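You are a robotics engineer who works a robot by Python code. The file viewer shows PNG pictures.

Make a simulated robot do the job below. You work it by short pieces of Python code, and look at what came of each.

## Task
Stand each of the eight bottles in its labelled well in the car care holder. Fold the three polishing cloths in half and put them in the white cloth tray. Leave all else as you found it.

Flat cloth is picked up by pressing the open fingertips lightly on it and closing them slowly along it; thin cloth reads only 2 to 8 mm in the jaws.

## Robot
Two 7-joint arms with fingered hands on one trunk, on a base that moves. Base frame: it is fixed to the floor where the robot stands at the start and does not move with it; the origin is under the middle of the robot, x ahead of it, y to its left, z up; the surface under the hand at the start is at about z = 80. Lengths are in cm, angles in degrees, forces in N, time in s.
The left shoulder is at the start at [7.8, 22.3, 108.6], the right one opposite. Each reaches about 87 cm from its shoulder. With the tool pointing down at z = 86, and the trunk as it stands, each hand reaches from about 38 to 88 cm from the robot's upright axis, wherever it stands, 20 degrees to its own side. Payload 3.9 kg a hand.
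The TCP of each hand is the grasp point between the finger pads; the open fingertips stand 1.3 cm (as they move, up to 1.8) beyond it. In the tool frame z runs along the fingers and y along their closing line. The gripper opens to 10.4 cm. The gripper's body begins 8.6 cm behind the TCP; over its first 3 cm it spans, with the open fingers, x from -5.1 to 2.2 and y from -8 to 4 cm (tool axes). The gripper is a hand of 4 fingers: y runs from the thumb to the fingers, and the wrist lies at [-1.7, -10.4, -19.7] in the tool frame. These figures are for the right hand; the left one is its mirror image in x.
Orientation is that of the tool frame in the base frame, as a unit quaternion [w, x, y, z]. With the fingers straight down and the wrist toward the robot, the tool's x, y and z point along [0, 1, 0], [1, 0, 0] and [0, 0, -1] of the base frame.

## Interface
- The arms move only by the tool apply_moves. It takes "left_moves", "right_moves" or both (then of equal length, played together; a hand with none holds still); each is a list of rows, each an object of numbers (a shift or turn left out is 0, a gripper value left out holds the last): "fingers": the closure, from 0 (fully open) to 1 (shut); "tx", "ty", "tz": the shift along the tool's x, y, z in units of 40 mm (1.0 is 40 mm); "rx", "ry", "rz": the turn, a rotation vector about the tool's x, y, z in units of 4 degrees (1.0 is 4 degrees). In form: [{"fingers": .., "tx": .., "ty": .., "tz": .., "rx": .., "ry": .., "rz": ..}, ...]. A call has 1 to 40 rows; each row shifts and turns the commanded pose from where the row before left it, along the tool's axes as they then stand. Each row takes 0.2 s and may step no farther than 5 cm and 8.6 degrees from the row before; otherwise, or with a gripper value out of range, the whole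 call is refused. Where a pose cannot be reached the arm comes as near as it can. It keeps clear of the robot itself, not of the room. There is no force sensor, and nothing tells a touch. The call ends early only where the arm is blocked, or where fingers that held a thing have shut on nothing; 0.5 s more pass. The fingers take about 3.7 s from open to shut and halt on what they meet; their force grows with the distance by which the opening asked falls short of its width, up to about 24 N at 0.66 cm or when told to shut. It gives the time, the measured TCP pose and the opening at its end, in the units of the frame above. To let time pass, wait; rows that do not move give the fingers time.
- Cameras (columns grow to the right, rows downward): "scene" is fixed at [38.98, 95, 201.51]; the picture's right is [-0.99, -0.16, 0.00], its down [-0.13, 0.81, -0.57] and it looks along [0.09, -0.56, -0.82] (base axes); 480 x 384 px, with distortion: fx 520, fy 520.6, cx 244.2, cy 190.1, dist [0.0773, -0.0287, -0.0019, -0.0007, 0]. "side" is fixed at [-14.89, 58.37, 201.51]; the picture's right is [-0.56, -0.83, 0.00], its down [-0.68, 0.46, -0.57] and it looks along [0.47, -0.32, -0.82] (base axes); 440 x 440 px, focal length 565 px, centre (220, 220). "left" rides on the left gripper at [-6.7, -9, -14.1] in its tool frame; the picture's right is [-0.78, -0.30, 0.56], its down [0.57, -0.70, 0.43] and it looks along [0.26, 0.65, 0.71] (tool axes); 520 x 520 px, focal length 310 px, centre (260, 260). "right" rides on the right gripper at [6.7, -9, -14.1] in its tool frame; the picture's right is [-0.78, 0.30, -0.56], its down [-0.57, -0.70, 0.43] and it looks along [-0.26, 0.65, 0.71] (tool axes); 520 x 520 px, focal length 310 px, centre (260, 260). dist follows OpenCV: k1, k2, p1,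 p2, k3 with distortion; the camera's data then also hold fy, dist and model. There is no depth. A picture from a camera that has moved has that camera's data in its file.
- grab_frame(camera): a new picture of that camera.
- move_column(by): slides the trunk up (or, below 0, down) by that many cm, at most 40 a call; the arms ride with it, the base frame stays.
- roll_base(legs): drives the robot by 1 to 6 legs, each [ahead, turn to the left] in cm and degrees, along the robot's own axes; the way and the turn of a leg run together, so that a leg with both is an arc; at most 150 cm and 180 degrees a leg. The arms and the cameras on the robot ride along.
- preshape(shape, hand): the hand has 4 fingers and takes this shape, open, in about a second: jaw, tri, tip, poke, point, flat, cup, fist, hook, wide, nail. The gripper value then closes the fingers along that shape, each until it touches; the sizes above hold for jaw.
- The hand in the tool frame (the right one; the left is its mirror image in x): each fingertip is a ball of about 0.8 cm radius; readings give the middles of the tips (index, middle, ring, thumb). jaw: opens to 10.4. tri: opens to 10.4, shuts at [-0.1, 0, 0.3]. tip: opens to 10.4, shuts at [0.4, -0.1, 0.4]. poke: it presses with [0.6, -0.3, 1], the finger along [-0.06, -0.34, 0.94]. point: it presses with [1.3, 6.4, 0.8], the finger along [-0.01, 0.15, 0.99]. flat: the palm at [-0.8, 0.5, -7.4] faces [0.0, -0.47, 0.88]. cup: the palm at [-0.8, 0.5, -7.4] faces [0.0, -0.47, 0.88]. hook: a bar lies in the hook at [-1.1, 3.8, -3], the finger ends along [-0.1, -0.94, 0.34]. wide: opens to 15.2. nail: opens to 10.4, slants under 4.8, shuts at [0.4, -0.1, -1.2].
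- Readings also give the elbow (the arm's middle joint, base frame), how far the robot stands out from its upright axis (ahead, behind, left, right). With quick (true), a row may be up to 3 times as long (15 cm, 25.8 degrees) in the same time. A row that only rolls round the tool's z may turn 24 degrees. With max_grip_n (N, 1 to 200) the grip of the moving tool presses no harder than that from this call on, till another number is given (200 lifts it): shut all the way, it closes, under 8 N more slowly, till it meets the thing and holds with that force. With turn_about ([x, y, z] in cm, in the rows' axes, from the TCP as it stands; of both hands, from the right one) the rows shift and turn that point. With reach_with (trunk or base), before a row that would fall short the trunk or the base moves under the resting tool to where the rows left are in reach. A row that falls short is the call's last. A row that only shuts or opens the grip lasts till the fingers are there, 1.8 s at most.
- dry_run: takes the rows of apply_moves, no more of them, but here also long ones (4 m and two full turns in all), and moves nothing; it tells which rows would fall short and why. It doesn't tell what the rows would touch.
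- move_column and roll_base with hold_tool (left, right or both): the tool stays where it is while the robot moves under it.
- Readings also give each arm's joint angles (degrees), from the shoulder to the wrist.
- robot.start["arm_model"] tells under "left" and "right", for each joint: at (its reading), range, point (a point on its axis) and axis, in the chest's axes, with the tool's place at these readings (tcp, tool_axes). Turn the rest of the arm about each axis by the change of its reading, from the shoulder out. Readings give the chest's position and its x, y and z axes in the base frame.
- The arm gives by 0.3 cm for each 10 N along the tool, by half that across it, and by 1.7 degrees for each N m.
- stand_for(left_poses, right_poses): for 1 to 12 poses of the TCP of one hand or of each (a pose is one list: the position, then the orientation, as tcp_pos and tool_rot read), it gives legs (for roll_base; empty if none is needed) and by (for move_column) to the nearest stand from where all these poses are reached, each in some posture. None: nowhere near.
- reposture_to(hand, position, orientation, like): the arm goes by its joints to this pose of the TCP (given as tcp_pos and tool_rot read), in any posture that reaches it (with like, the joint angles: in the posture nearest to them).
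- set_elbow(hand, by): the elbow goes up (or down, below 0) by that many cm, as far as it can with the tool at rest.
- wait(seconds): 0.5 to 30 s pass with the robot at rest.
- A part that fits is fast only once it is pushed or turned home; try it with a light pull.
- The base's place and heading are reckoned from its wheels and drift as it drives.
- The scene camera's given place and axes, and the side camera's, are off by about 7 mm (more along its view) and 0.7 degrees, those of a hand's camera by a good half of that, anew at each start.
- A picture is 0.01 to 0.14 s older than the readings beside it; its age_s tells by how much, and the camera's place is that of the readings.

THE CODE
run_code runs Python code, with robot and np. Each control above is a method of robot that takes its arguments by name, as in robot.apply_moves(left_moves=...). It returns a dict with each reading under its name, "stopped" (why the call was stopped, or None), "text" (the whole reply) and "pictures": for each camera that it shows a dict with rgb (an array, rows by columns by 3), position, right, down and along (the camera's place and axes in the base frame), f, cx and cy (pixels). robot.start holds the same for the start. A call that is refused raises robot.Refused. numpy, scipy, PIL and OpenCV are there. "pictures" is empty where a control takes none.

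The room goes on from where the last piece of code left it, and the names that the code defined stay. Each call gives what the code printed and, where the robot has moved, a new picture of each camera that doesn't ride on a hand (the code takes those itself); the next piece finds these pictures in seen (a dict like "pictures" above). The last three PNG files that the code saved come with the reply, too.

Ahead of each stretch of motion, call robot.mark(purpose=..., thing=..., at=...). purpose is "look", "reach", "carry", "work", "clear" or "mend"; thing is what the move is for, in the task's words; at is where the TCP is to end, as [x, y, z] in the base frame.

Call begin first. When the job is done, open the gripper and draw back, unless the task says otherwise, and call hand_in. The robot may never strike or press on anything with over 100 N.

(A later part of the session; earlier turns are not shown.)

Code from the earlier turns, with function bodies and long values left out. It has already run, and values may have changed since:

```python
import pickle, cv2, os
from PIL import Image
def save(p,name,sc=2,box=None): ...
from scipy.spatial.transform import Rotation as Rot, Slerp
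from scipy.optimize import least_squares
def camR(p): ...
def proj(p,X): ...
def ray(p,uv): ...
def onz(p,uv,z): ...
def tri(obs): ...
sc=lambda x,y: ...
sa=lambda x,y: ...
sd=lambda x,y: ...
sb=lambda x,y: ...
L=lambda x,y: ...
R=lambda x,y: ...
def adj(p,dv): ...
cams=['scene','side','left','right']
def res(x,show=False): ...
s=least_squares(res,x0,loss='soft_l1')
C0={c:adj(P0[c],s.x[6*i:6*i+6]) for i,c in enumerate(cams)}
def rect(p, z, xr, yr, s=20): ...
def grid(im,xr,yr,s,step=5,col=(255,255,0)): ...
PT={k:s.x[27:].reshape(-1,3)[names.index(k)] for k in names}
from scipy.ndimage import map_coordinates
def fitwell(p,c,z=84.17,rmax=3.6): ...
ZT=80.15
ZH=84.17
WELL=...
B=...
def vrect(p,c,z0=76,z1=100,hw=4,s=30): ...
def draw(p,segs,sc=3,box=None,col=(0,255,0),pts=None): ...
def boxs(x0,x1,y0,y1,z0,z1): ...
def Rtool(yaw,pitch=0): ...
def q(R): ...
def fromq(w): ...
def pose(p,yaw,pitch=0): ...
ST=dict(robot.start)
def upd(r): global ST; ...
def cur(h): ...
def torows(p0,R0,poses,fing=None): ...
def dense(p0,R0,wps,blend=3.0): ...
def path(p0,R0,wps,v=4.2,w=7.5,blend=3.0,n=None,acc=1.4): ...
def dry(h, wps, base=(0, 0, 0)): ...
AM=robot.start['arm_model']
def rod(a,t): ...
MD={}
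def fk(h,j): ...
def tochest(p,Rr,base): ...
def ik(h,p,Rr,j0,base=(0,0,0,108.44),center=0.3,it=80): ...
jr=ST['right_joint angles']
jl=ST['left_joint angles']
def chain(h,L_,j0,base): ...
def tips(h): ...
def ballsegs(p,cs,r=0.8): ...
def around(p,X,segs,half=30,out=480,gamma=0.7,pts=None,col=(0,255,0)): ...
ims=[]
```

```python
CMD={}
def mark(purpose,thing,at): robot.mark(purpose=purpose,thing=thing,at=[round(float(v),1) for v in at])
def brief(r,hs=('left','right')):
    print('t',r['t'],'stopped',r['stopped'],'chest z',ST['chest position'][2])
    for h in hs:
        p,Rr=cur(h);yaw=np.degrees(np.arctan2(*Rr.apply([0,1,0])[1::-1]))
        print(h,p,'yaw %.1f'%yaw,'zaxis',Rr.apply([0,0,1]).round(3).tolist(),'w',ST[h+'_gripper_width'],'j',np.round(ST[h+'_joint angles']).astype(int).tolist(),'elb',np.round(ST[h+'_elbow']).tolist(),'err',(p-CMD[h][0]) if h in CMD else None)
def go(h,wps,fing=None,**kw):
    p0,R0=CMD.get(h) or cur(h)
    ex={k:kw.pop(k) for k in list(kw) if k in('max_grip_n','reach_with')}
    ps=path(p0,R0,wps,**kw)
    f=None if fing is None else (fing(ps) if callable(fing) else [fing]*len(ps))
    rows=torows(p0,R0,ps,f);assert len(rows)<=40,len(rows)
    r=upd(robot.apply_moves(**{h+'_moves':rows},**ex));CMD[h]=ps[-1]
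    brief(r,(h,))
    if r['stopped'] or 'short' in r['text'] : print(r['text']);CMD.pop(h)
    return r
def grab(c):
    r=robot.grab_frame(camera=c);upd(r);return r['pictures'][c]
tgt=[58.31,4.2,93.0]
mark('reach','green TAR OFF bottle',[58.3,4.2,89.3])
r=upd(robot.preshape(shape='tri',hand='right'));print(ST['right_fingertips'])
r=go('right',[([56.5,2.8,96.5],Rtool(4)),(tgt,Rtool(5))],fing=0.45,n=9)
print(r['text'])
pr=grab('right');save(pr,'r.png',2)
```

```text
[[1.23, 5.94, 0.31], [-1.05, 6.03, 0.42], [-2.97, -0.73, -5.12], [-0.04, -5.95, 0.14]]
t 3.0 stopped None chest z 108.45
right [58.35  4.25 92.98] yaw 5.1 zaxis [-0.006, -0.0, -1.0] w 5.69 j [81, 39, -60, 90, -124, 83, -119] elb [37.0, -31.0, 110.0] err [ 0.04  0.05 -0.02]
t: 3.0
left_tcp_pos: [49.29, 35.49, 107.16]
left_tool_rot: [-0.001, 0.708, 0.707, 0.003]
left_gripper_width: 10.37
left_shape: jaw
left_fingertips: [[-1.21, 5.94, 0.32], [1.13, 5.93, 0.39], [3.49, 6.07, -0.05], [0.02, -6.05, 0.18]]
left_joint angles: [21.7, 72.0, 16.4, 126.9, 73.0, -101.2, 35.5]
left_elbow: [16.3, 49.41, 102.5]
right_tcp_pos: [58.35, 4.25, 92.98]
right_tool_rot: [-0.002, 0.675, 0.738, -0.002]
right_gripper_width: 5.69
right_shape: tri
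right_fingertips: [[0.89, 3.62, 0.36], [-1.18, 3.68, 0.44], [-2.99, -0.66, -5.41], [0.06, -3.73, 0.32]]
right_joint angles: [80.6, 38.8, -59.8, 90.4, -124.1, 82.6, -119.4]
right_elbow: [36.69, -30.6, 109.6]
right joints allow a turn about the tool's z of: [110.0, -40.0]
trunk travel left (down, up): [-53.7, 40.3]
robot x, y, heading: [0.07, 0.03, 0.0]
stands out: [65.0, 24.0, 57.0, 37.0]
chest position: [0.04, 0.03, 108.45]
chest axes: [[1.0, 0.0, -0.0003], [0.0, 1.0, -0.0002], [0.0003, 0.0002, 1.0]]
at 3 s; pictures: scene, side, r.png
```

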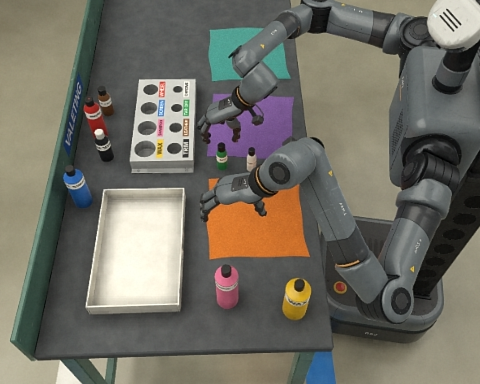

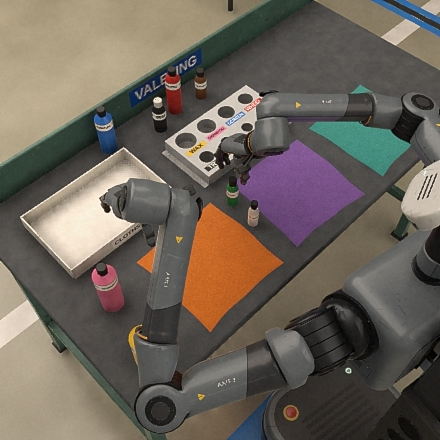

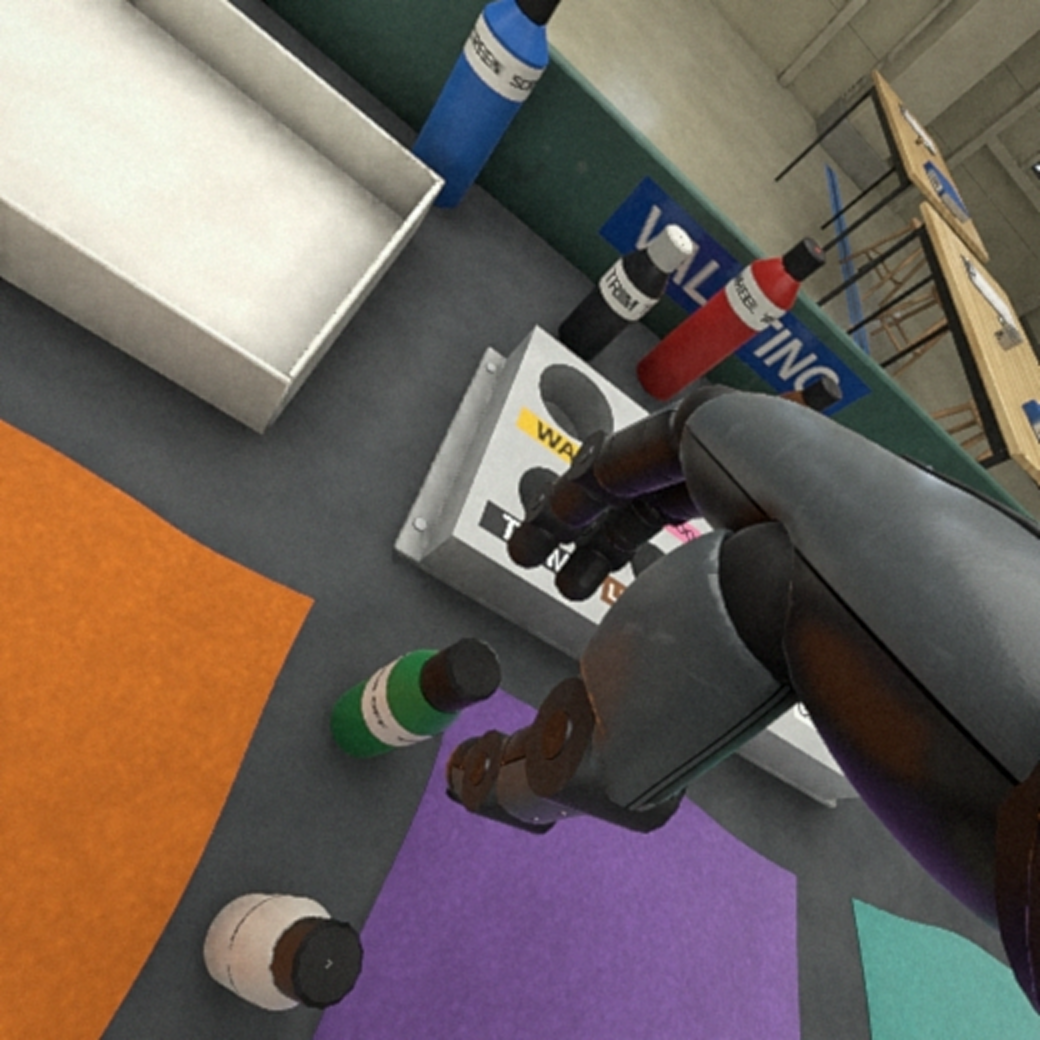

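```python
HC=np.array([78.82,-8.215]);HT=np.radians(10.03)
def hw(a,b,z=ZH): return np.array([HC[0]+a*np.cos(HT)-b*np.sin(HT),HC[1]+a*np.sin(HT)+b*np.cos(HT),z])
def seg(A,B_,step=0.5,tr=0.4):
    A,B_=np.asarray(A,float),np.asarray(B_,float);l=np.linalg.norm(B_-A);t=(B_-A)/l
    s_=np.arange(tr,l-tr,step);return A+np.outer(s_,t),np.tile(t,(len(s_),1))
def circ(c,r,n=36,a0=0,a1=360):
    a=np.radians(np.linspace(a0,a1,n,endpoint=False))
    return np.asarray(c,float)+r*np.stack([np.cos(a),np.sin(a),0*a],1),np.stack([-np.sin(a),np.cos(a),0*a],1)
HANDPOLY=np.array([(1040,500),(900,435),(760,375),(690,370),(640,400),(575,420),(530,450),(510,500),(500,560),(560,640),(510,700),(470,730),(470,830),(560,850),(690,840),(790,720),(890,890),(990,970),(1040,1040)])/2
def handmask(p,h):
    m=np.zeros((520,520),np.uint8);P=HANDPOLY.copy()
    if h=='left': P[:,0]=520-P[:,0]
    cv2.fillPoly(m,[P.astype(np.int32)],1)
    kn=np.array([(290,240),(310,270),(330,300),(275,380)],float)
    if h=='left': kn[:,0]=520-kn[:,0]
    for uv,k in zip(p['tipuv'],kn): cv2.line(m,tuple(uv.astype(int).tolist()),tuple(k.astype(int).tolist()),1,44)
    return m
def grabh(h):
    p=dict(grab(h));p['tipuv']=proj(p,tips(h));p['tcp']=cur(h);p['hand']=h;p['mask']=handmask(p,h);p['tipsT']=np.array(ST[h+'_fingertips']);return p
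def cylmask(p,c0,c1,r,m):
    P=np.vstack([circ(c0,r,24)[0],circ(c1,r,24)[0]])
    if (((P-p['position'])@p['along'])<2).any(): return
    cv2.fillConvexPoly(m,cv2.convexHull(np.clip(proj(p,P),-3000,3000).astype(np.int32)),1)
def search(p,X,T,k,mask=None,pol=None,thr=5):
    uv=proj(p,X);t=proj(p,X+0.01*T)-uv;t/=np.linalg.norm(t,axis=1)[:,None]+1e-12;nrm=np.stack([t[:,1],-t[:,0]],1)
    H,Wd=p['rgb'].shape[:2]
    ok=(((X-p['position'])@p['along'])>3)&(uv[:,0]>k+2)&(uv[:,0]<Wd-k-2)&(uv[:,1]>k+2)&(uv[:,1]<H-k-2)
    if mask is not None:
        ui=np.clip(uv,0,[Wd-1,H-1]).astype(int);ok&=mask[ui[:,1],ui[:,0]]==0
    if '_f' not in p: p['_f']=cv2.GaussianBlur(np.asarray(p['rgb']).astype(np.float32),(0,0),0.7)
    s_=np.arange(-k-1,k+1.01,0.1);v=0
    for o in(-0.8,0,0.8):
        Q=uv[:,None,:]+s_[None,:,None]*nrm[:,None,:]+o*t[:,None,:]-0.5
        v=v+np.stack([map_coordinates(p['_f'][:,:,c],[Q[...,1],Q[...,0]],order=1,mode='nearest') for c in range(3)],-1)/3
    g=v[:,10:]-v[:,:-10];sm=s_[5:-5]
    if pol is None: mag=np.linalg.norm(g,axis=2)/1.73
    else: mag=g.mean(2)*np.asarray(pol).reshape(-1,1)
    i=np.argmax(mag*(1-0.3*(sm/(k+1))**2),1);mx=mag[np.arange(len(i)),i]
    wgt=np.clip(mag-0.6*mx[:,None],0,None)*(np.abs(sm[None]-sm[i][:,None])<1.5)
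    off=(wgt*sm).sum(1)/(wgt.sum(1)+1e-9)
    ok&=(mx>thr)&(np.abs(off)<k)
    return ok,uv+off[:,None]*nrm,nrm
# bottles: name -> dict(pos (bottom), r, top height, cap radius)
BR=dict(CHR=(1.33,8.53,0.85),TAR=(1.52,9.68,0.95),LEA=(1.73,10.25,1.05),TRI=(1.93,11.25,1.2),WHE=(2.13,15.6,1.1),SCR=(2.38,15.3,1.1),SHA=(2.63,16.7,1.1),WAX=(2.88,13.2,1.1))
BP={k:np.array([v[0],v[1],ZT]) for k,v in B.items()}
HB=[-9.8,8.3,-16.5,16.5]
def holder_edges():
    E=[]
    for k,(x,y,r) in WELL.items():
        X,T=circ([x,y,ZH],r,int(r*14));E.append((k,X,T,1))
    cs=[hw(HB[0],HB[2]),hw(HB[1],HB[2]),hw(HB[1],HB[3]),hw(HB[0],HB[3])]
    for i in range(4):
        X,T=seg(cs[i],cs[(i+1)%4]);E.append(('e%d'%i,X,T,-1))
    return E
def occl(p,extra=()):
    m=p['mask'].copy() if 'mask' in p else np.zeros(p['rgb'].shape[:2],np.uint8)
    for k,b in BP.items():
        if b is not None: cylmask(p,[b[0],b[1],max(b[2],ZH) if 65<b[0]<88 else b[2]],b+[0,0,BR[k][1]],BR[k][0]+0.35,m)
    for c0,c1,r in extra: cylmask(p,c0,c1,r,m)
    return m
MOUNT={'right':np.zeros(6),'left':np.zeros(6)}   # correction in tool axes: shift, turn
def mounted(p):
    Rr=p['tcp'][1];m=MOUNT[p['hand']];return adj(p,np.r_[Rr.apply(m[:3]),Rr.apply(m[3:])])
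def fitcam(p,E=None,extra=(),ks=(7,4,2.5,2),sp=0.4,sr=0.3,d0=None,pts=(),verbose=True):
    E=E or holder_edges();X=np.vstack([e[1] for e in E]);T=np.vstack([e[2] for e in E]);pol=np.concatenate([[e[3]]*len(e[1]) for e in E])
    d0=np.zeros(6) if d0 is None else np.asarray(d0,float);d=d0.copy();search(p,X[:2],T[:2],2)
    for k in ks:
        c=adj(p,d);ok,Q,nr=search(c,X,T,k,occl(c,extra),-pol,thr=8)
        def f(d):
            c=adj(p,d);r=[((proj(c,X[ok])-Q[ok])*nr[ok]).sum(1)/0.6]
            for Xp,uv in pts: r.append((proj(c,Xp)[0]-uv)/0.3)
            return np.concatenate(r+[(d-d0)[:3]/sp,(d-d0)[3:]/sr])
        sol=least_squares(f,d,loss='cauchy',f_scale=max(1,k/3));d=sol.x
    c=adj(p,d);c['d']=d;c['Q']=Q[ok];e=sol.fun[:ok.sum()]*0.6
    c['sd']=np.sqrt(np.diag(np.linalg.inv(sol.jac.T@sol.jac)))
    if verbose: print('cam',d,'n',ok.sum(),'med %.2f'%np.median(abs(e)),'in %.2f'%(abs(e)<0.7).mean(),'sd',c['sd'])
    return c
def hsegs(): return [np.vstack([e[1],e[1][:1]]) for e in holder_edges()]
for cn in cams:
    pp=dict(C0[cn])
    if cn in('left','right'):
        pp['tipuv']=np.array([(272,245),(297,265),(320,280),(222,442)],float)
        if cn=='left': pp['tipuv'][:,0]=520-pp['tipuv'][:,0]
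        pp['mask']=handmask(pp,cn)
    c=fitcam(pp,ks=(3,2),sp=0.1,sr=0.1)
R0r=fromq(robot.start['right_tool_rot']);R0l=fromq(robot.start['left_tool_rot'])
MOUNT['right']=np.r_[R0r.inv().apply(s.x[18:21]),R0r.inv().apply(s.x[21:24])]
MOUNT['left']=np.r_[R0l.inv().apply(s.x[12:15]),R0l.inv().apply(s.x[15:18])]
print(MOUNT)
pr=grabh('right');pm=mounted(pr)
def botsegs(b,k,ax=(0,0,1)):
    r,hh,rc=BR[k];b=np.asarray(b,float);ax=np.asarray(ax,float)
    o=[circ(b,r)[0],circ(b+ax*hh,rc)[0],circ(b+ax*(hh-2),rc)[0]]
    return [np.vstack([a,a[:1]]) for a in o]
c=fitcam(pm,pts=[(PT['tFR'],np.array([444,181])/2),(PT['tNR'],np.array([290,378])/2),(PT['oFR'],np.array([314,599])/2),(PT['pNR']*0+onz(C0['scene'],np.array([636,242])/3,ZT),np.array([853,899])/2)])
sg=hsegs()+sum([botsegs(BP[k],k) for k in BP if k not in('WAX','SHA')],[])+ballsegs(c,tips('right'))
Image.fromarray(draw(c,sg,3,pts=c['Q'][::2])).save('a.png')
```

```text
cam [-0.   -0.03  0.01  0.01  0.01  0.02] n 443 med 0.09 in 1.00 sd [0.09 0.09 0.1  0.04 0.05 0.05]
cam [-0.01 -0.01  0.01  0.01 -0.    0.01] n 443 med 0.09 in 1.00 sd [0.09 0.09 0.1  0.04 0.04 0.05]
cam [-0.03  0.35 -0.03 -0.27  0.01 -0.22] n 174 med 0.07 in 1.00 sd [0.08 0.1  0.09 0.12 0.07 0.09]
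cam [-0.04  0.13  0.02 -0.26  0.02  0.06] n 262 med 0.12 in 1.00 sd [0.05 0.11 0.07 0.11 0.06 0.09]
{'right': array([ 0.32, -0.32, -0.27,  0.21, -0.16, -0.26]), 'left': array([-0.31,  0.39,  0.51,  0.53, -0.1 , -0.16])}
cam [-0.22  0.07  0.03 -0.21 -0.08  0.27] n 81 med 0.08 in 1.00 sd [0.08 0.08 0.12 0.14 0.16 0.09]
at 3 s; pictures: a.png
```

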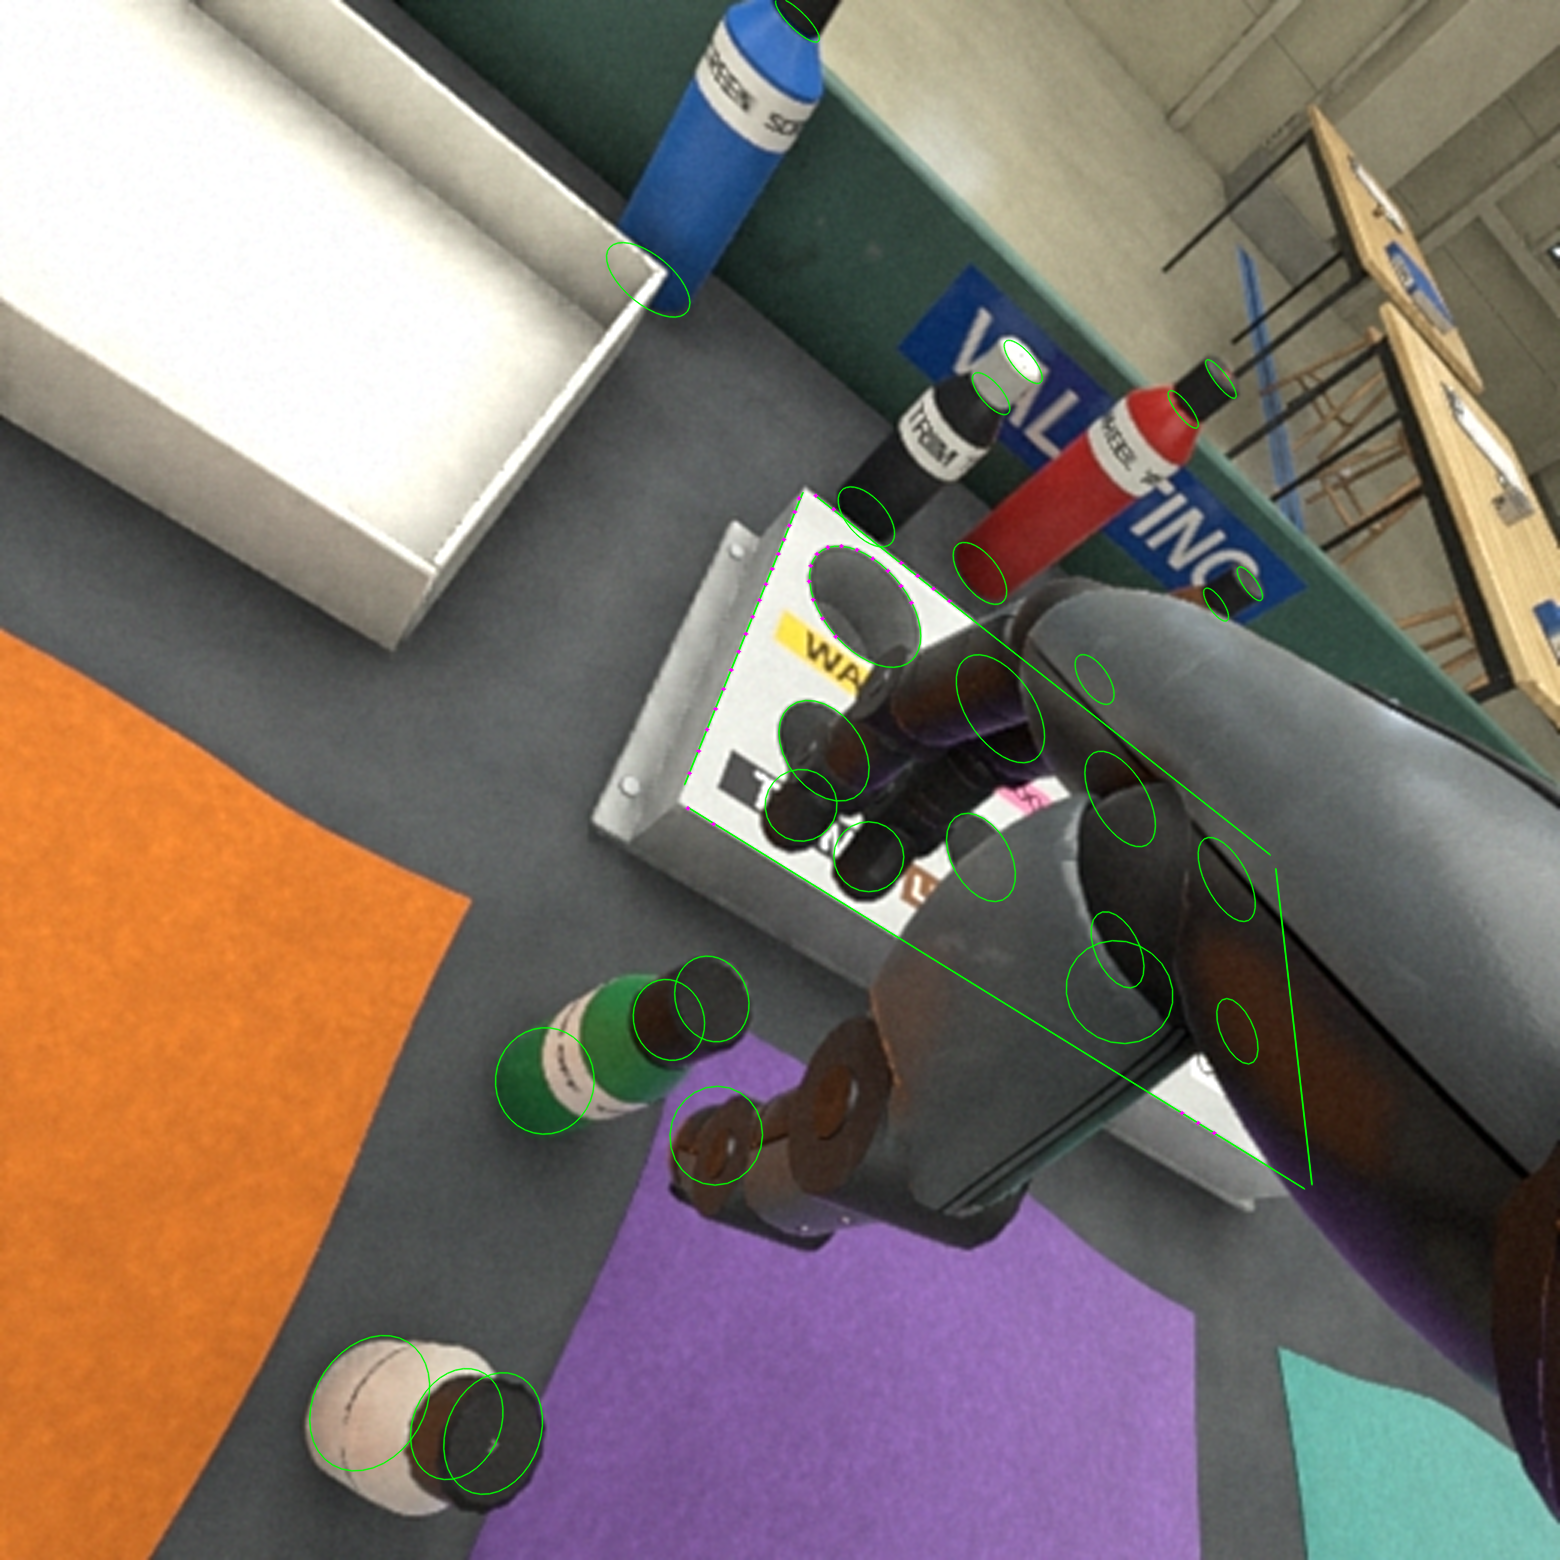

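```python
def truetcp(c):
    p,Rr=c['tcp'];d=c['d']
    return p+d[:3]+np.cross(np.radians(d[3:]),p-c['position'])
print(truetcp(c));cG0=c
mark('reach','green TAR OFF bottle',[58.45,4.2,89.3])
r=go('right',[([58.45,4.2,89.3],Rtool(5))],fing=0.66,n=4)
def shut(h,N,val=1.0,n=1):
    r=upd(robot.apply_moves(**{h+'_moves':[dict(fingers=val)]*n},max_grip_n=N));brief(r,(h,));print(ST[h+'_fingertips']);return r
r=shut('right',7.5)
pr=grabh('right');c=fitcam(mounted(pr),d0=cG0['d']);cG1=c
sg=hsegs()+botsegs(BP['TAR'],'TAR')+ballsegs(c,tips('right'))
Image.fromarray(around(c,BP['TAR']+[0,0,7],sg,100,1000)).save('a.png')
```

```text
[58.17  4.32 93.04]
t 4.3 stopped None chest z 108.44
right [58.5   4.18 89.26] yaw 4.9 zaxis [-0.003, -0.0, -1.0] w 3.24 j [77, 38, -61, 91, -128, 80, -118] elb [37.0, -31.0, 108.0] err [ 0.05 -0.02 -0.04]
t 5.8 stopped None chest z 108.44
right [58.49  4.2  89.29] yaw 5.1 zaxis [-0.003, -0.0, -1.0] w 1.33 j [77, 38, -61, 91, -128, 80, -118] elb [37.0, -31.0, 108.0] err [ 0.04  0.   -0.01]
[[0.82, 1.78, 0.38], [-1.02, 1.22, 0.37], [-3.06, -0.72, -5.76], [-0.02, -1.49, 0.3]]
cam [-0.19  0.16  0.08 -0.22 -0.02  0.12] n 73 med 0.06 in 1.00 sd [0.13 0.11 0.21 0.25 0.22 0.13]
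at 6 s; pictures: scene, side, a.png
```

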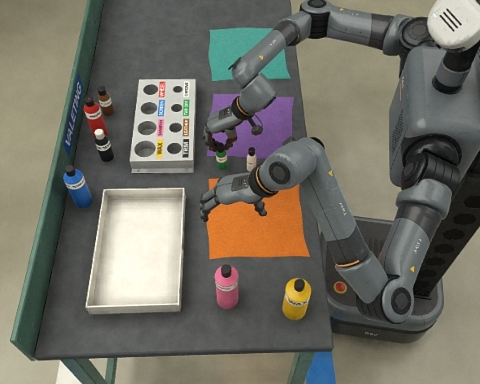

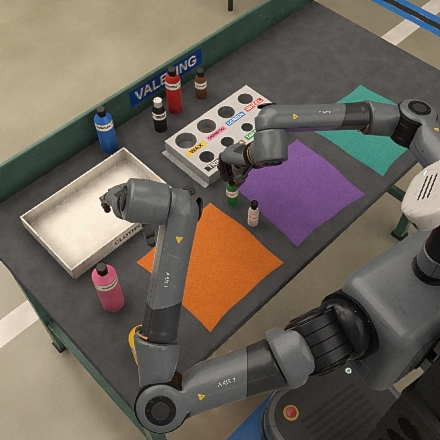

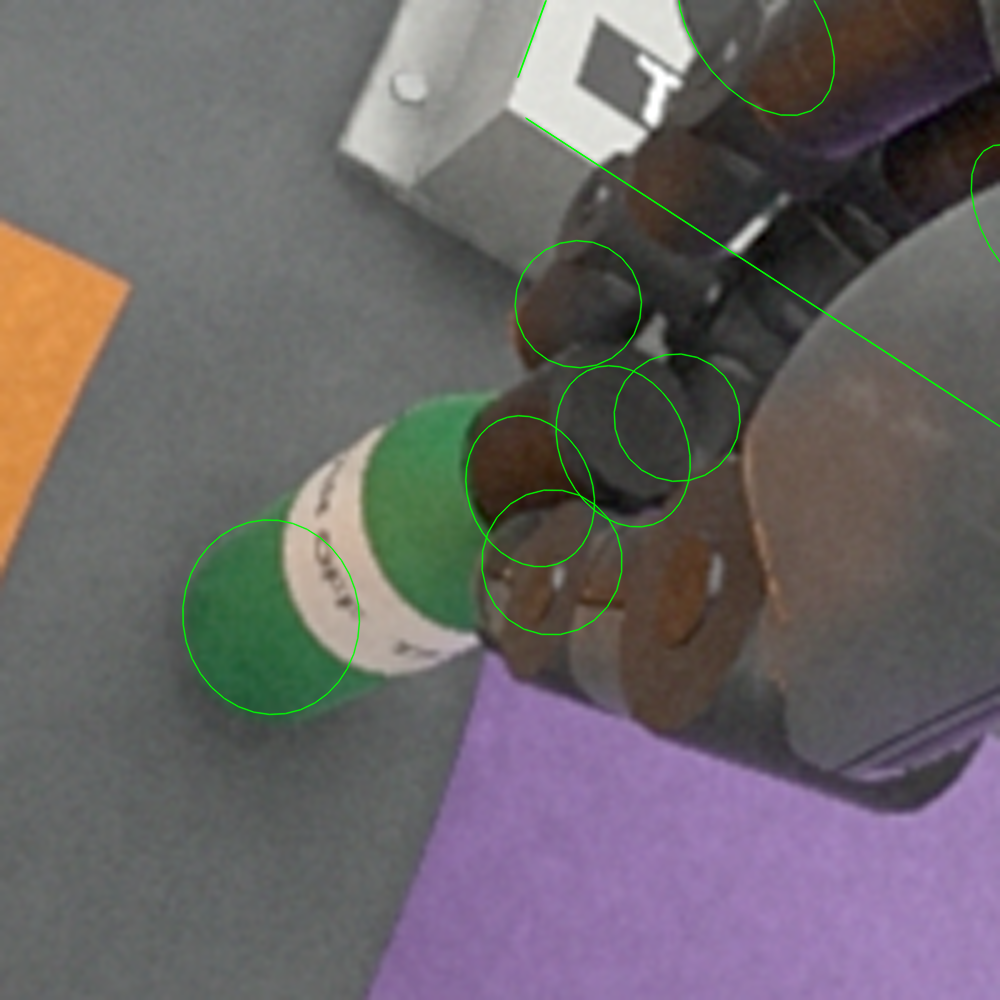

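```python
def botpts(p,b,ax,r,h0,h1,n=14):
    ax=np.asarray(ax,float)/np.linalg.norm(ax);v=p['position']-b;u=v-(v@ax)*ax;D=np.linalg.norm(u);u/=D;w=np.cross(ax,u)
    al=np.arccos(min(0.999,r/D));X=[];T=[]
    for sg in(-1,1):
        nn=np.cos(al)*u+sg*np.sin(al)*w
        for t in np.linspace(h0+0.3,h1,n): X.append(b+ax*t+r*nn);T.append(ax)
    for a in np.linspace(-al,al,2*n):
        X.append(b+ax*h0+r*(np.cos(a)*u+np.sin(a)*w));T.append(-np.sin(a)*u+np.cos(a)*w)
    return np.array(X),np.array(T)
LAB=dict(CHR=3.3,TAR=3.6,LEA=4.3,TRI=5.3,WHE=9.5,SCR=9.0,SHA=10.2,WAX=6.8)  # height of the label's lower edge
H0={k:0.1 for k in BR}
def fitbot(cs,k,b0,top0=None,sz=0.03,stop=0.1,sr=0.001,ks=(6,3,2),verbose=True,h1=None,thr=4):
    r0,hh,rc=BR[k];b0=np.asarray(b0,float);top0=b0+[0,0,hh] if top0 is None else np.asarray(top0,float)
    x=np.r_[b0,top0[:2],r0];h1=h1 or LAB[k]-0.3
    def geo(x,c): return botpts(c,x[:3],np.r_[x[3:5]-x[:2],hh],x[5],H0[k],h1)
    for kk in ks:
        S=[search(c,*geo(x,c),kk,c.get('mask'),None,thr) for c in cs]
        def f(x):
            o=[((proj(c,geo(x,c)[0])-Q)*nr).sum(1)[ok]/0.5 for c,(ok,Q,nr) in zip(cs,S)]
            return np.concatenate(o+[[(x[2]-b0[2])/sz,(x[5]-r0)/sr],(x[3:5]-top0[:2])/stop,(x[:2]-b0[:2])/1.0])
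        sol=least_squares(f,x,loss='cauchy',f_scale=max(1,kk/2));x=sol.x
    e=sol.fun[:-6]*0.5
    if verbose: print(k,'bottom',x[:3],'top',x[3:5],'r %.2f'%x[5],'n',len(e),'med %.2f'%np.median(abs(e)),'in %.2f'%(abs(e)<0.7).mean())
    def sgs(c):
        X=geo(x,c)[0];n=len(X)//4;return [X[:n],X[n:2*n],X[2*n:]]
    return dict(b=x[:3],top=np.r_[x[3:5],x[2]+hh],r=x[5],segs=[sgs(c) for c in cs],Q=[Q[ok] for ok,Q,nr in S])
fitbot([cG0,C0['side'],C0['scene']],'TAR',BP['TAR'],sz=1,sr=1,stop=0.03)
fitbot([cG0],'TAR',BP['TAR'],sr=1,stop=0.03)
fitbot([cG0],'CHR',BP['CHR'],sr=1,stop=0.03)
f1=fitbot([cG1],'TAR',BP['TAR'],stop=0.3)
def intool(c,X):
    # in the true tool frame
    Rr=Rot.from_rotvec(np.radians(c['d'][3:]))*c['tcp'][1];return Rr.inv().apply(X-truetcp(c))
def outtool(c,x):
    Rr=Rot.from_rotvec(np.radians(c['d'][3:]))*c['tcp'][1];return Rr.apply(x)+truetcp(c)
bt=intool(cG1,f1['b']);tt=intool(cG1,f1['top']);print(bt,tt)
Rh=Rtool(-3)
hov=np.array([*WELL['TAR'][:2],85.2])-Rh.apply(bt)+[0.15,-0.1,0]
mark('carry','green TAR OFF bottle',hov-[0,0,4.8])
r=go('right',[([58.45,4.2,97.5],None),([hov[0],hov[1],97.5],Rh),(hov,Rh)],blend=4)
BP['TAR']=None
def hoverfit(h,k,bt,tt,d0=None,fixed=(),name='a.png'):
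    pr=grabh(h);pm=mounted(pr);pm['d']=np.zeros(6) if d0 is None else d0
    c0=adj(pm,pm['d']);ex=[(outtool(c0,bt),outtool(c0,tt),BR[k][0]+0.5)]
    c=fitcam(pm,extra=ex,d0=d0)
    cs=[c]+[fixcam(n) for n in fixed]
    f=fitbot(cs,k,outtool(c,bt),outtool(c,tt),stop=0.15)
    print('bottom - well',f['b']-[*WELL[k][:2],ZH],'lean',f['top'][:2]-f['b'][:2],'in tool',intool(c,f['b']),'was',bt,'true-told',truetcp(c)-c['tcp'][0])
    ims=[around(c,f['b'],hsegs()+f['segs'][0],70,800,pts=np.vstack([f['Q'][0],c['Q']]))]
    o=[]
    for n in('scene','side'):
        cc=fixcam(n);X=botpts(cc,f['b'],f['top']-f['b'],f['r'],H0[k],LAB[k])[0];m=len(X)//4
        o.append(around(cc,f['b'],hsegs()+[X[:m],X[m:2*m],X[2*m:]],25,400))
    Image.fromarray(np.hstack(ims+[np.vstack(o)])).save(name)
    return c,f
def fixcam(n):
    p=dict(C0[n]);p.pop('_f',None);p['rgb']=grab(n)['rgb'];return p
c,f=hoverfit('right','TAR',bt,tt,cG1['d'])
```

```text
TAR bottom [58.19  4.18 80.13] top [58.31  4.2 ] r 1.48 n 156 med 0.26 in 0.87
TAR bottom [58.21  4.17 80.15] top [58.3  4.2] r 1.51 n 50 med 0.17 in 0.88
CHR bottom [49.72  3.57 80.15] top [49.67  3.63] r 1.37 n 56 med 0.08 in 1.00
TAR bottom [58.18  4.1  80.14] top [58.51  4.38] r 1.52 n 52 med 0.24 in 0.90
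[-0.18 -0.13  9.26] [ 0.03  0.2  -0.42]
t 8.4 stopped None chest z 108.67
right [ 75.62 -12.8   94.4 ] yaw -2.8 zaxis [-0.001, 0.004, -1.0] w 1.33 j [79, 41, -54, 55, -120, 69, -149] elb [36.0, -32.0, 110.0] err [-0.    0.02 -0.06]
cam [-0.11  0.22  0.09 -0.15  0.02  0.16] n 225 med 0.18 in 0.95 sd [0.06 0.06 0.05 0.1  0.14 0.05]
TAR bottom [ 75.53 -12.89  85.25] top [ 75.76 -12.66] r 1.52 n 50 med 0.13 in 0.86
bottom - well [0.2  0.   1.08] lean [0.23 0.23] in tool [-0.31  0.03  9.26] was [-0.18 -0.13  9.26] true-told [-0.09  0.21  0.11]
at 8 s; pictures: scene, side, a.png
```

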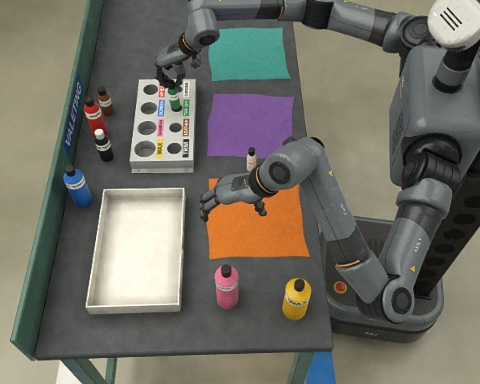

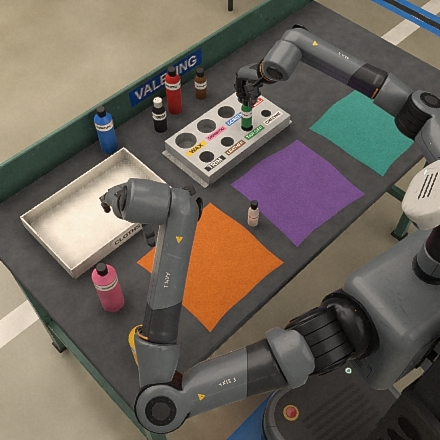

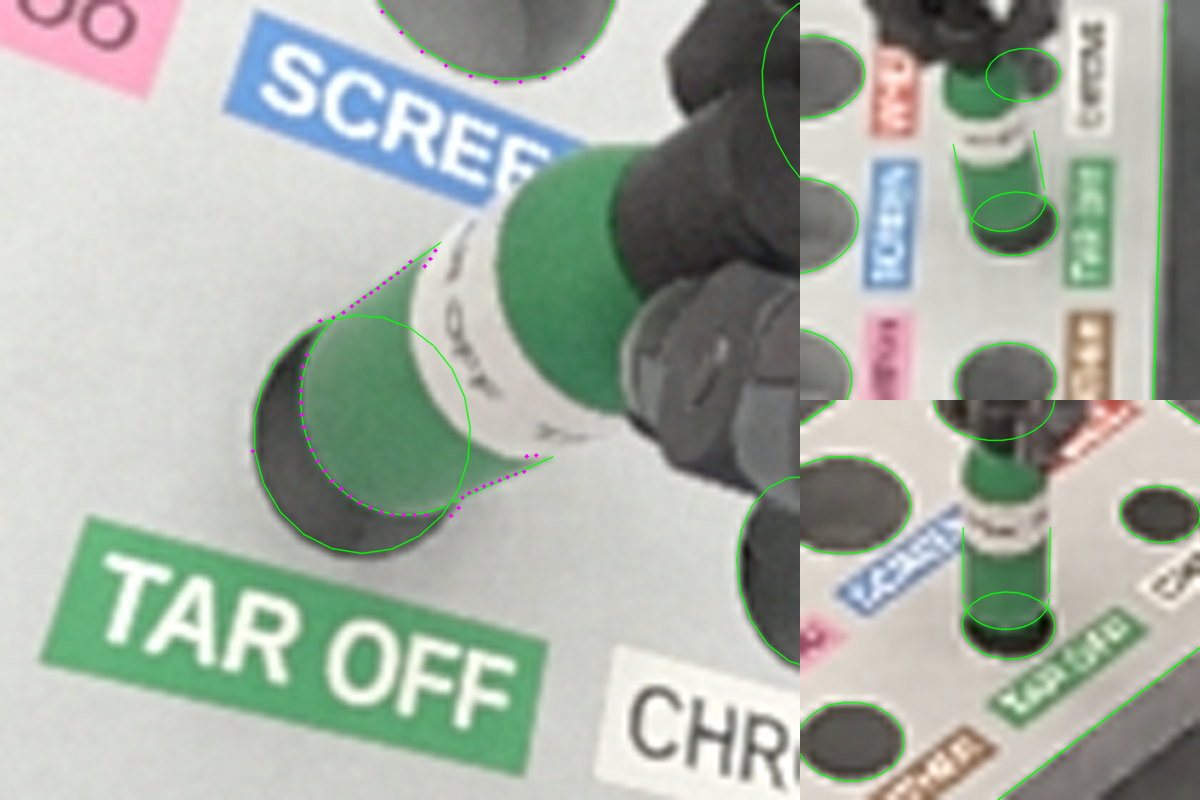

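```python
def cl(c,r): X=circ(c,r,60)[0];return np.vstack([X,X[:1]])
ims=[]
for k in('WAX','SHA'):
    x,y,r_=WELL[k]
    ims.append(np.vstack([around(c,[x,y,82],sg_,50,600,gamma=0.6) for sg_ in([],[cl([x,y,z],r_) for z in(80.15,81.15)])]))
Image.fromarray(np.hstack(ims)).save('a.png');save(c,'r.png',2)
```

```text
at 8 s; pictures: a.png, r.png
```

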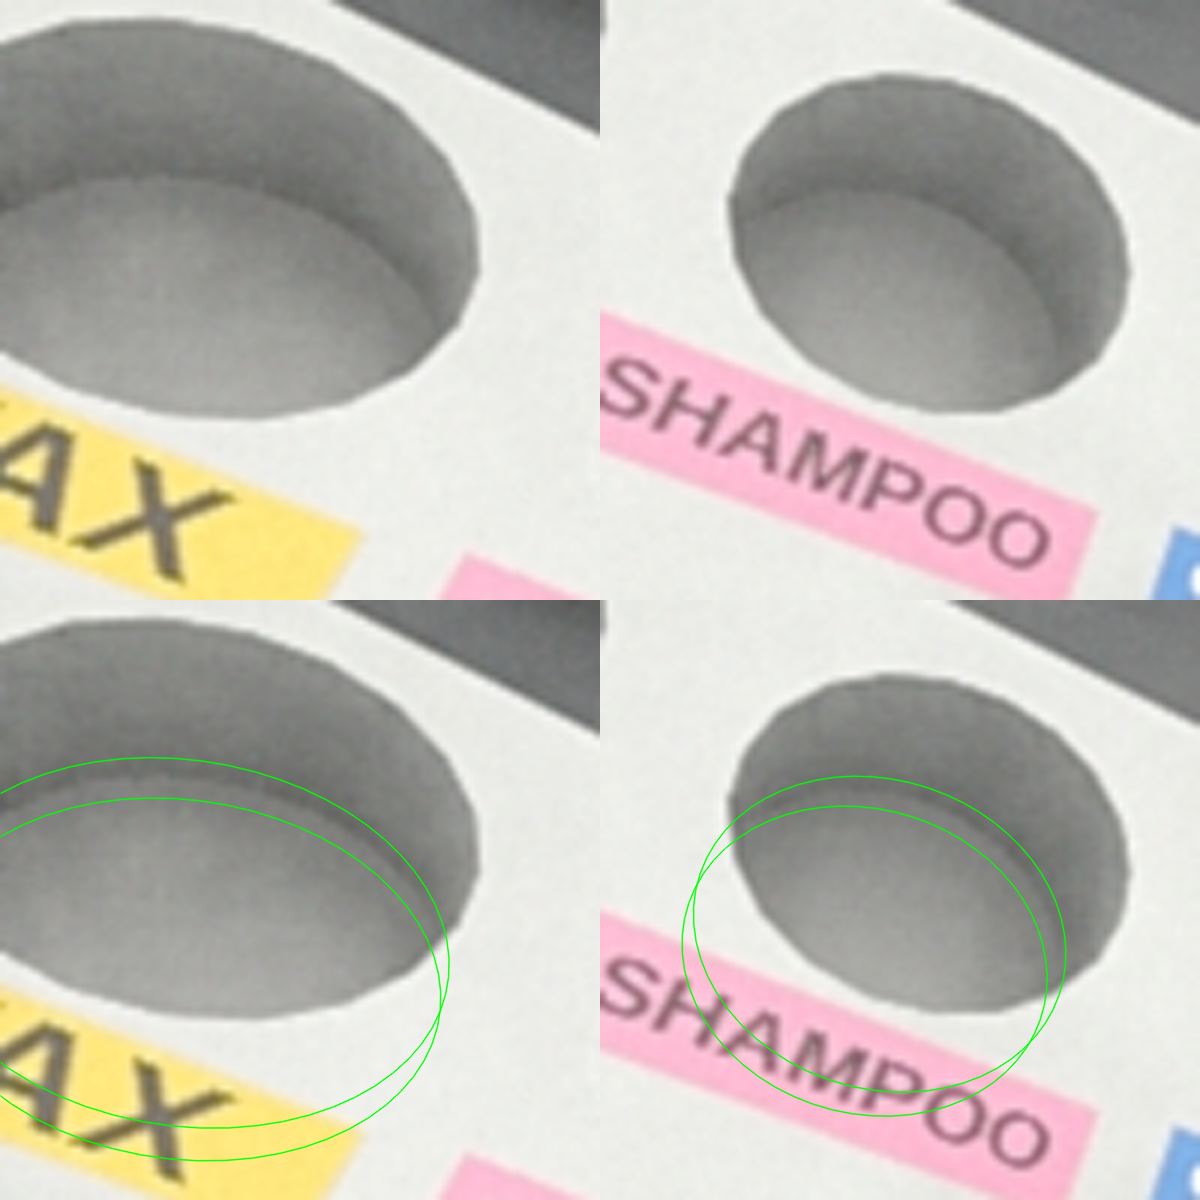

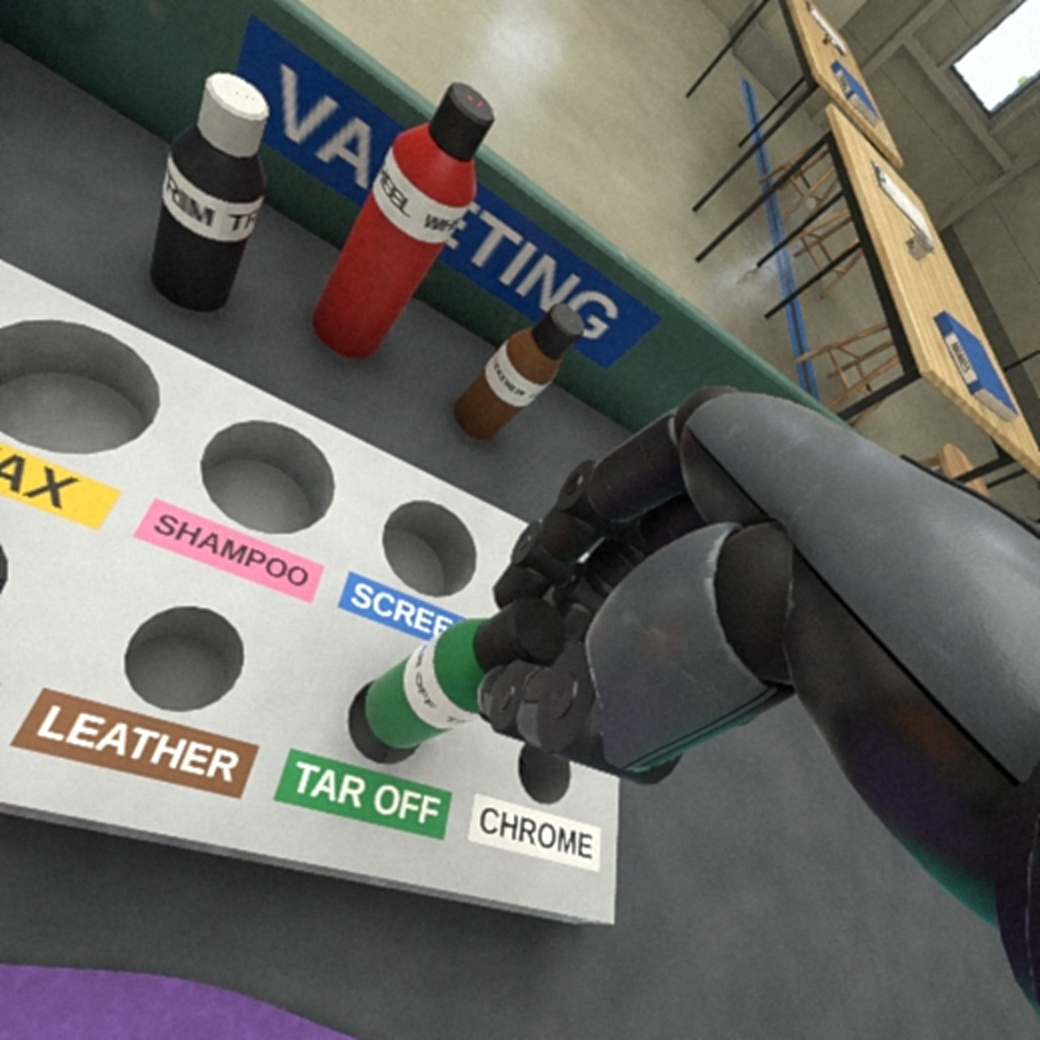

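```python
ZF=80.7
def insert(h,k,f,extra=(0,0),zend=0.03):
    p0,R0=CMD[h];off=np.r_[np.array(WELL[k][:2])-f['b'][:2]+extra,0];lean=(f['top']-f['b'])[:2]/BR[k][1]
    z=f['b'][2]
    a=p0+off+[0,0,ZH+0.55-z];e=p0+off+np.r_[-lean*3.5*0.8,ZF+zend-z]
    m=a+(e-a)*np.array([0.1,0.1,0.28])
    ps=[((p0+a)/2+off/2,R0),(a,R0),((a+m)/2,R0),(m,R0)]+[(m+(e-m)*t,R0) for t in(0.3,0.62,0.87,1)]
    r=upd(robot.apply_moves(**{h+'_moves':torows(p0,R0,ps)}));CMD[h]=ps[-1];brief(r,(h,))
    if r['stopped']: print(r['text']);CMD.pop(h)
def seatview(h,k,d0,name='a.png'):
    pr=grabh(h);b=np.array([*WELL[k][:2],ZF])
    c=fitcam(mounted(pr),extra=[(b+[0,0,3.5],b+[0,0,BR[k][1]],BR[k][0]+0.5)],d0=d0)
    X=botpts(c,b,[0,0,1],BR[k][0],3.5,BR[k][1]-3.5)[0];m=len(X)//4
    sg=[cl(b+[0,0,LAB[k]],BR[k][0]+0.08),cl(b+[0,0,BR[k][1]],BR[k][2]),cl(b+[0,0,BR[k][1]-2],BR[k][2])]
    ims=[around(c,b+[0,0,6],hsegs()+sg+[X[:m],X[m:2*m]],70,800)]
    o=[around(fixcam(n),b+[0,0,5],sg[:1],30,400) for n in('scene','side')]
    Image.fromarray(np.hstack(ims+[np.vstack(o)])).save(name);return c
insert('right','TAR',f)
c=seatview('right','TAR',c['d'])
```

```text
t 10.4 stopped None chest z 108.68
right [ 75.34 -12.86  89.9 ] yaw -2.8 zaxis [-0.001, 0.004, -1.0] w 1.33 j [75, 41, -56, 56, -121, 66, -146] elb [36.0, -33.0, 108.0] err [-0.01  0.03 -0.04]
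cam [-0.11  0.22  0.12 -0.12  0.01  0.17] n 212 med 0.20 in 0.93 sd [0.04 0.04 0.04 0.08 0.13 0.05]
at 10 s; pictures: scene, side, a.png
```

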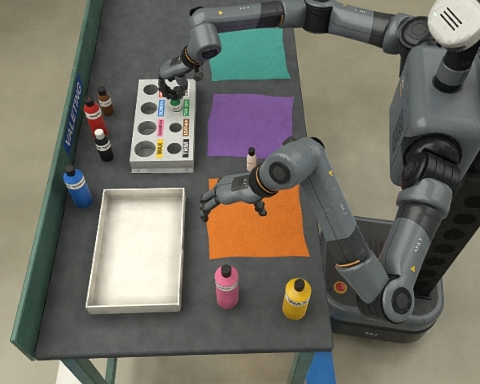

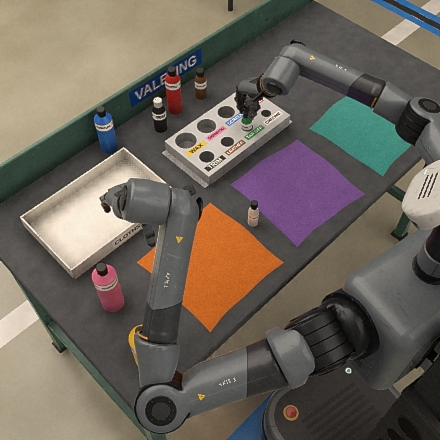

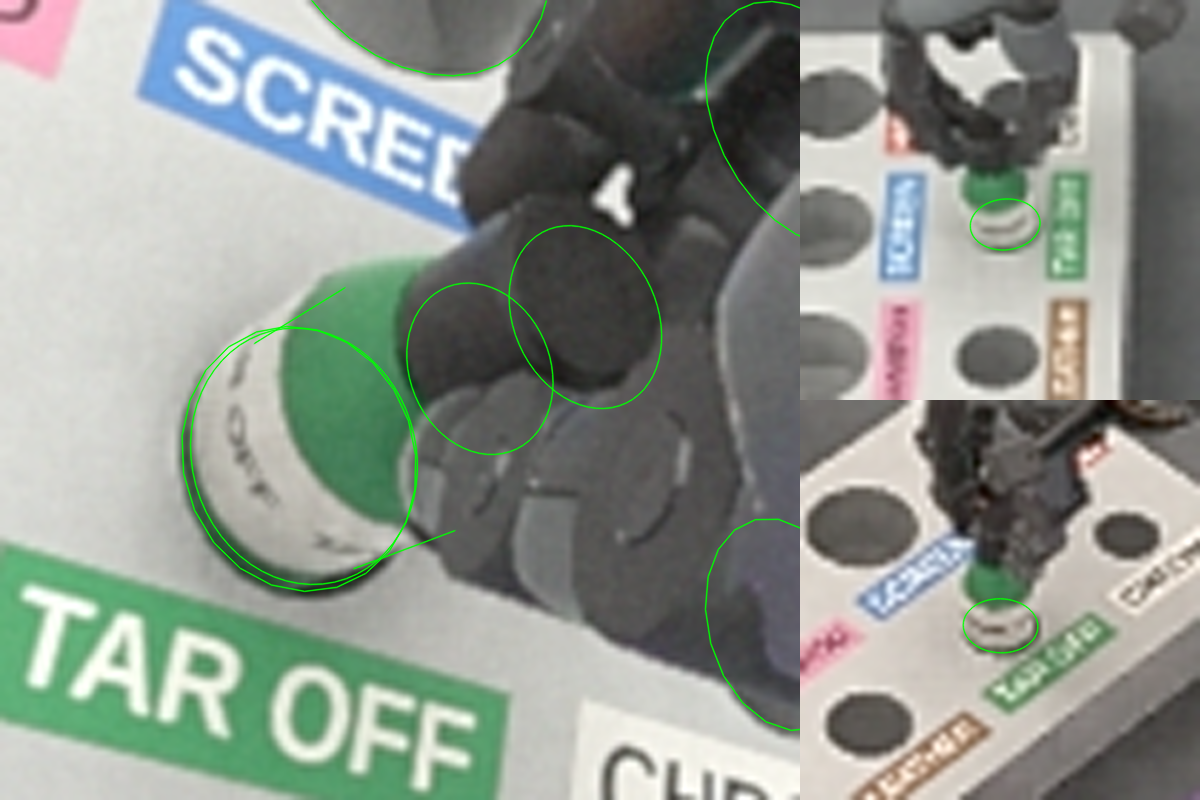

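```python
def release(h,k,val,thing):
    p0,R0=CMD[h];mark('clear',thing,p0+[0,0,4])
    r=upd(robot.apply_moves(**{h+'_moves':[dict(fingers=val)]}));print('w',ST[h+'_gripper_width'])
    BP[k]=np.array([*WELL[k][:2],ZF])
release('right','TAR',0.58,'green TAR OFF bottle')
BP['CHR']=np.array([49.72,3.58,ZT])
p0=CMD['right'][0];tgt=np.array([49.72+0.15,3.58-0.08,91.6])
mark('reach','white CHROME bottle',[tgt[0],tgt[1],88.1])
r=go('right',[(p0+[0,0,6],None),(tgt+[1.5,-1,4.4],Rtool(5)),(tgt,Rtool(5))],blend=3)
def preview(h,k,d0,pts=(),name='a.png',E=None,fixed=('side','scene')):
    pr=grabh(h);c=fitcam(mounted(pr),d0=d0,pts=pts,E=E,sp=0.25,sr=0.2)
    f=fitbot([c],k,BP[k],stop=0.5,sz=0.02)
    print('true tcp',truetcp(c),'true-told',truetcp(c)-c['tcp'][0],'bottle - true tcp',f['b']-truetcp(c),'bottle - earlier',f['b']-BP[k])
    T=np.array([outtool(c,t) for t in c['tipsT'][[0,1,3]]])
    im=draw(c,hsegs()+f['segs'][0]+botsegs(f['b'],k)+ballsegs(c,T),2,pts=c['Q'][::2])
    o=[]
    for n in fixed:
        cc=fixcam(n);o.append(around(cc,BP[k]+[0,0,BR[k][1]*0.8],botsegs(f['b'],k)+ballsegs(cc,T),35,520))
    Image.fromarray(np.hstack([im,np.vstack(o)])).save(name);return c,f
c,f=preview('right','CHR',cG1['d'])
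```

```text
w 4.25
t 14.8 stopped None chest z 108.41
right [49.87  3.53 91.62] yaw 5.1 zaxis [0.004, -0.004, -1.0] w 4.25 j [78, 43, -60, 109, -126, 89, -108] elb [36.0, -33.0, 109.0] err [0.   0.03 0.02]
cam [-0.1   0.15  0.11 -0.24  0.04  0.09] n 119 med 0.08 in 1.00 sd [0.1  0.09 0.14 0.16 0.13 0.1 ]
CHR bottom [49.78  3.63 80.15] top [48.73  4.3 ] r 1.33 n 56 med 0.17 in 1.00
true tcp [49.77  3.63 91.75] true-told [-0.1   0.1   0.13] bottle - true tcp [  0.01  -0.   -11.59] bottle - earlier [0.06 0.05 0.  ]
at 15 s; pictures: scene, side, a.png
```

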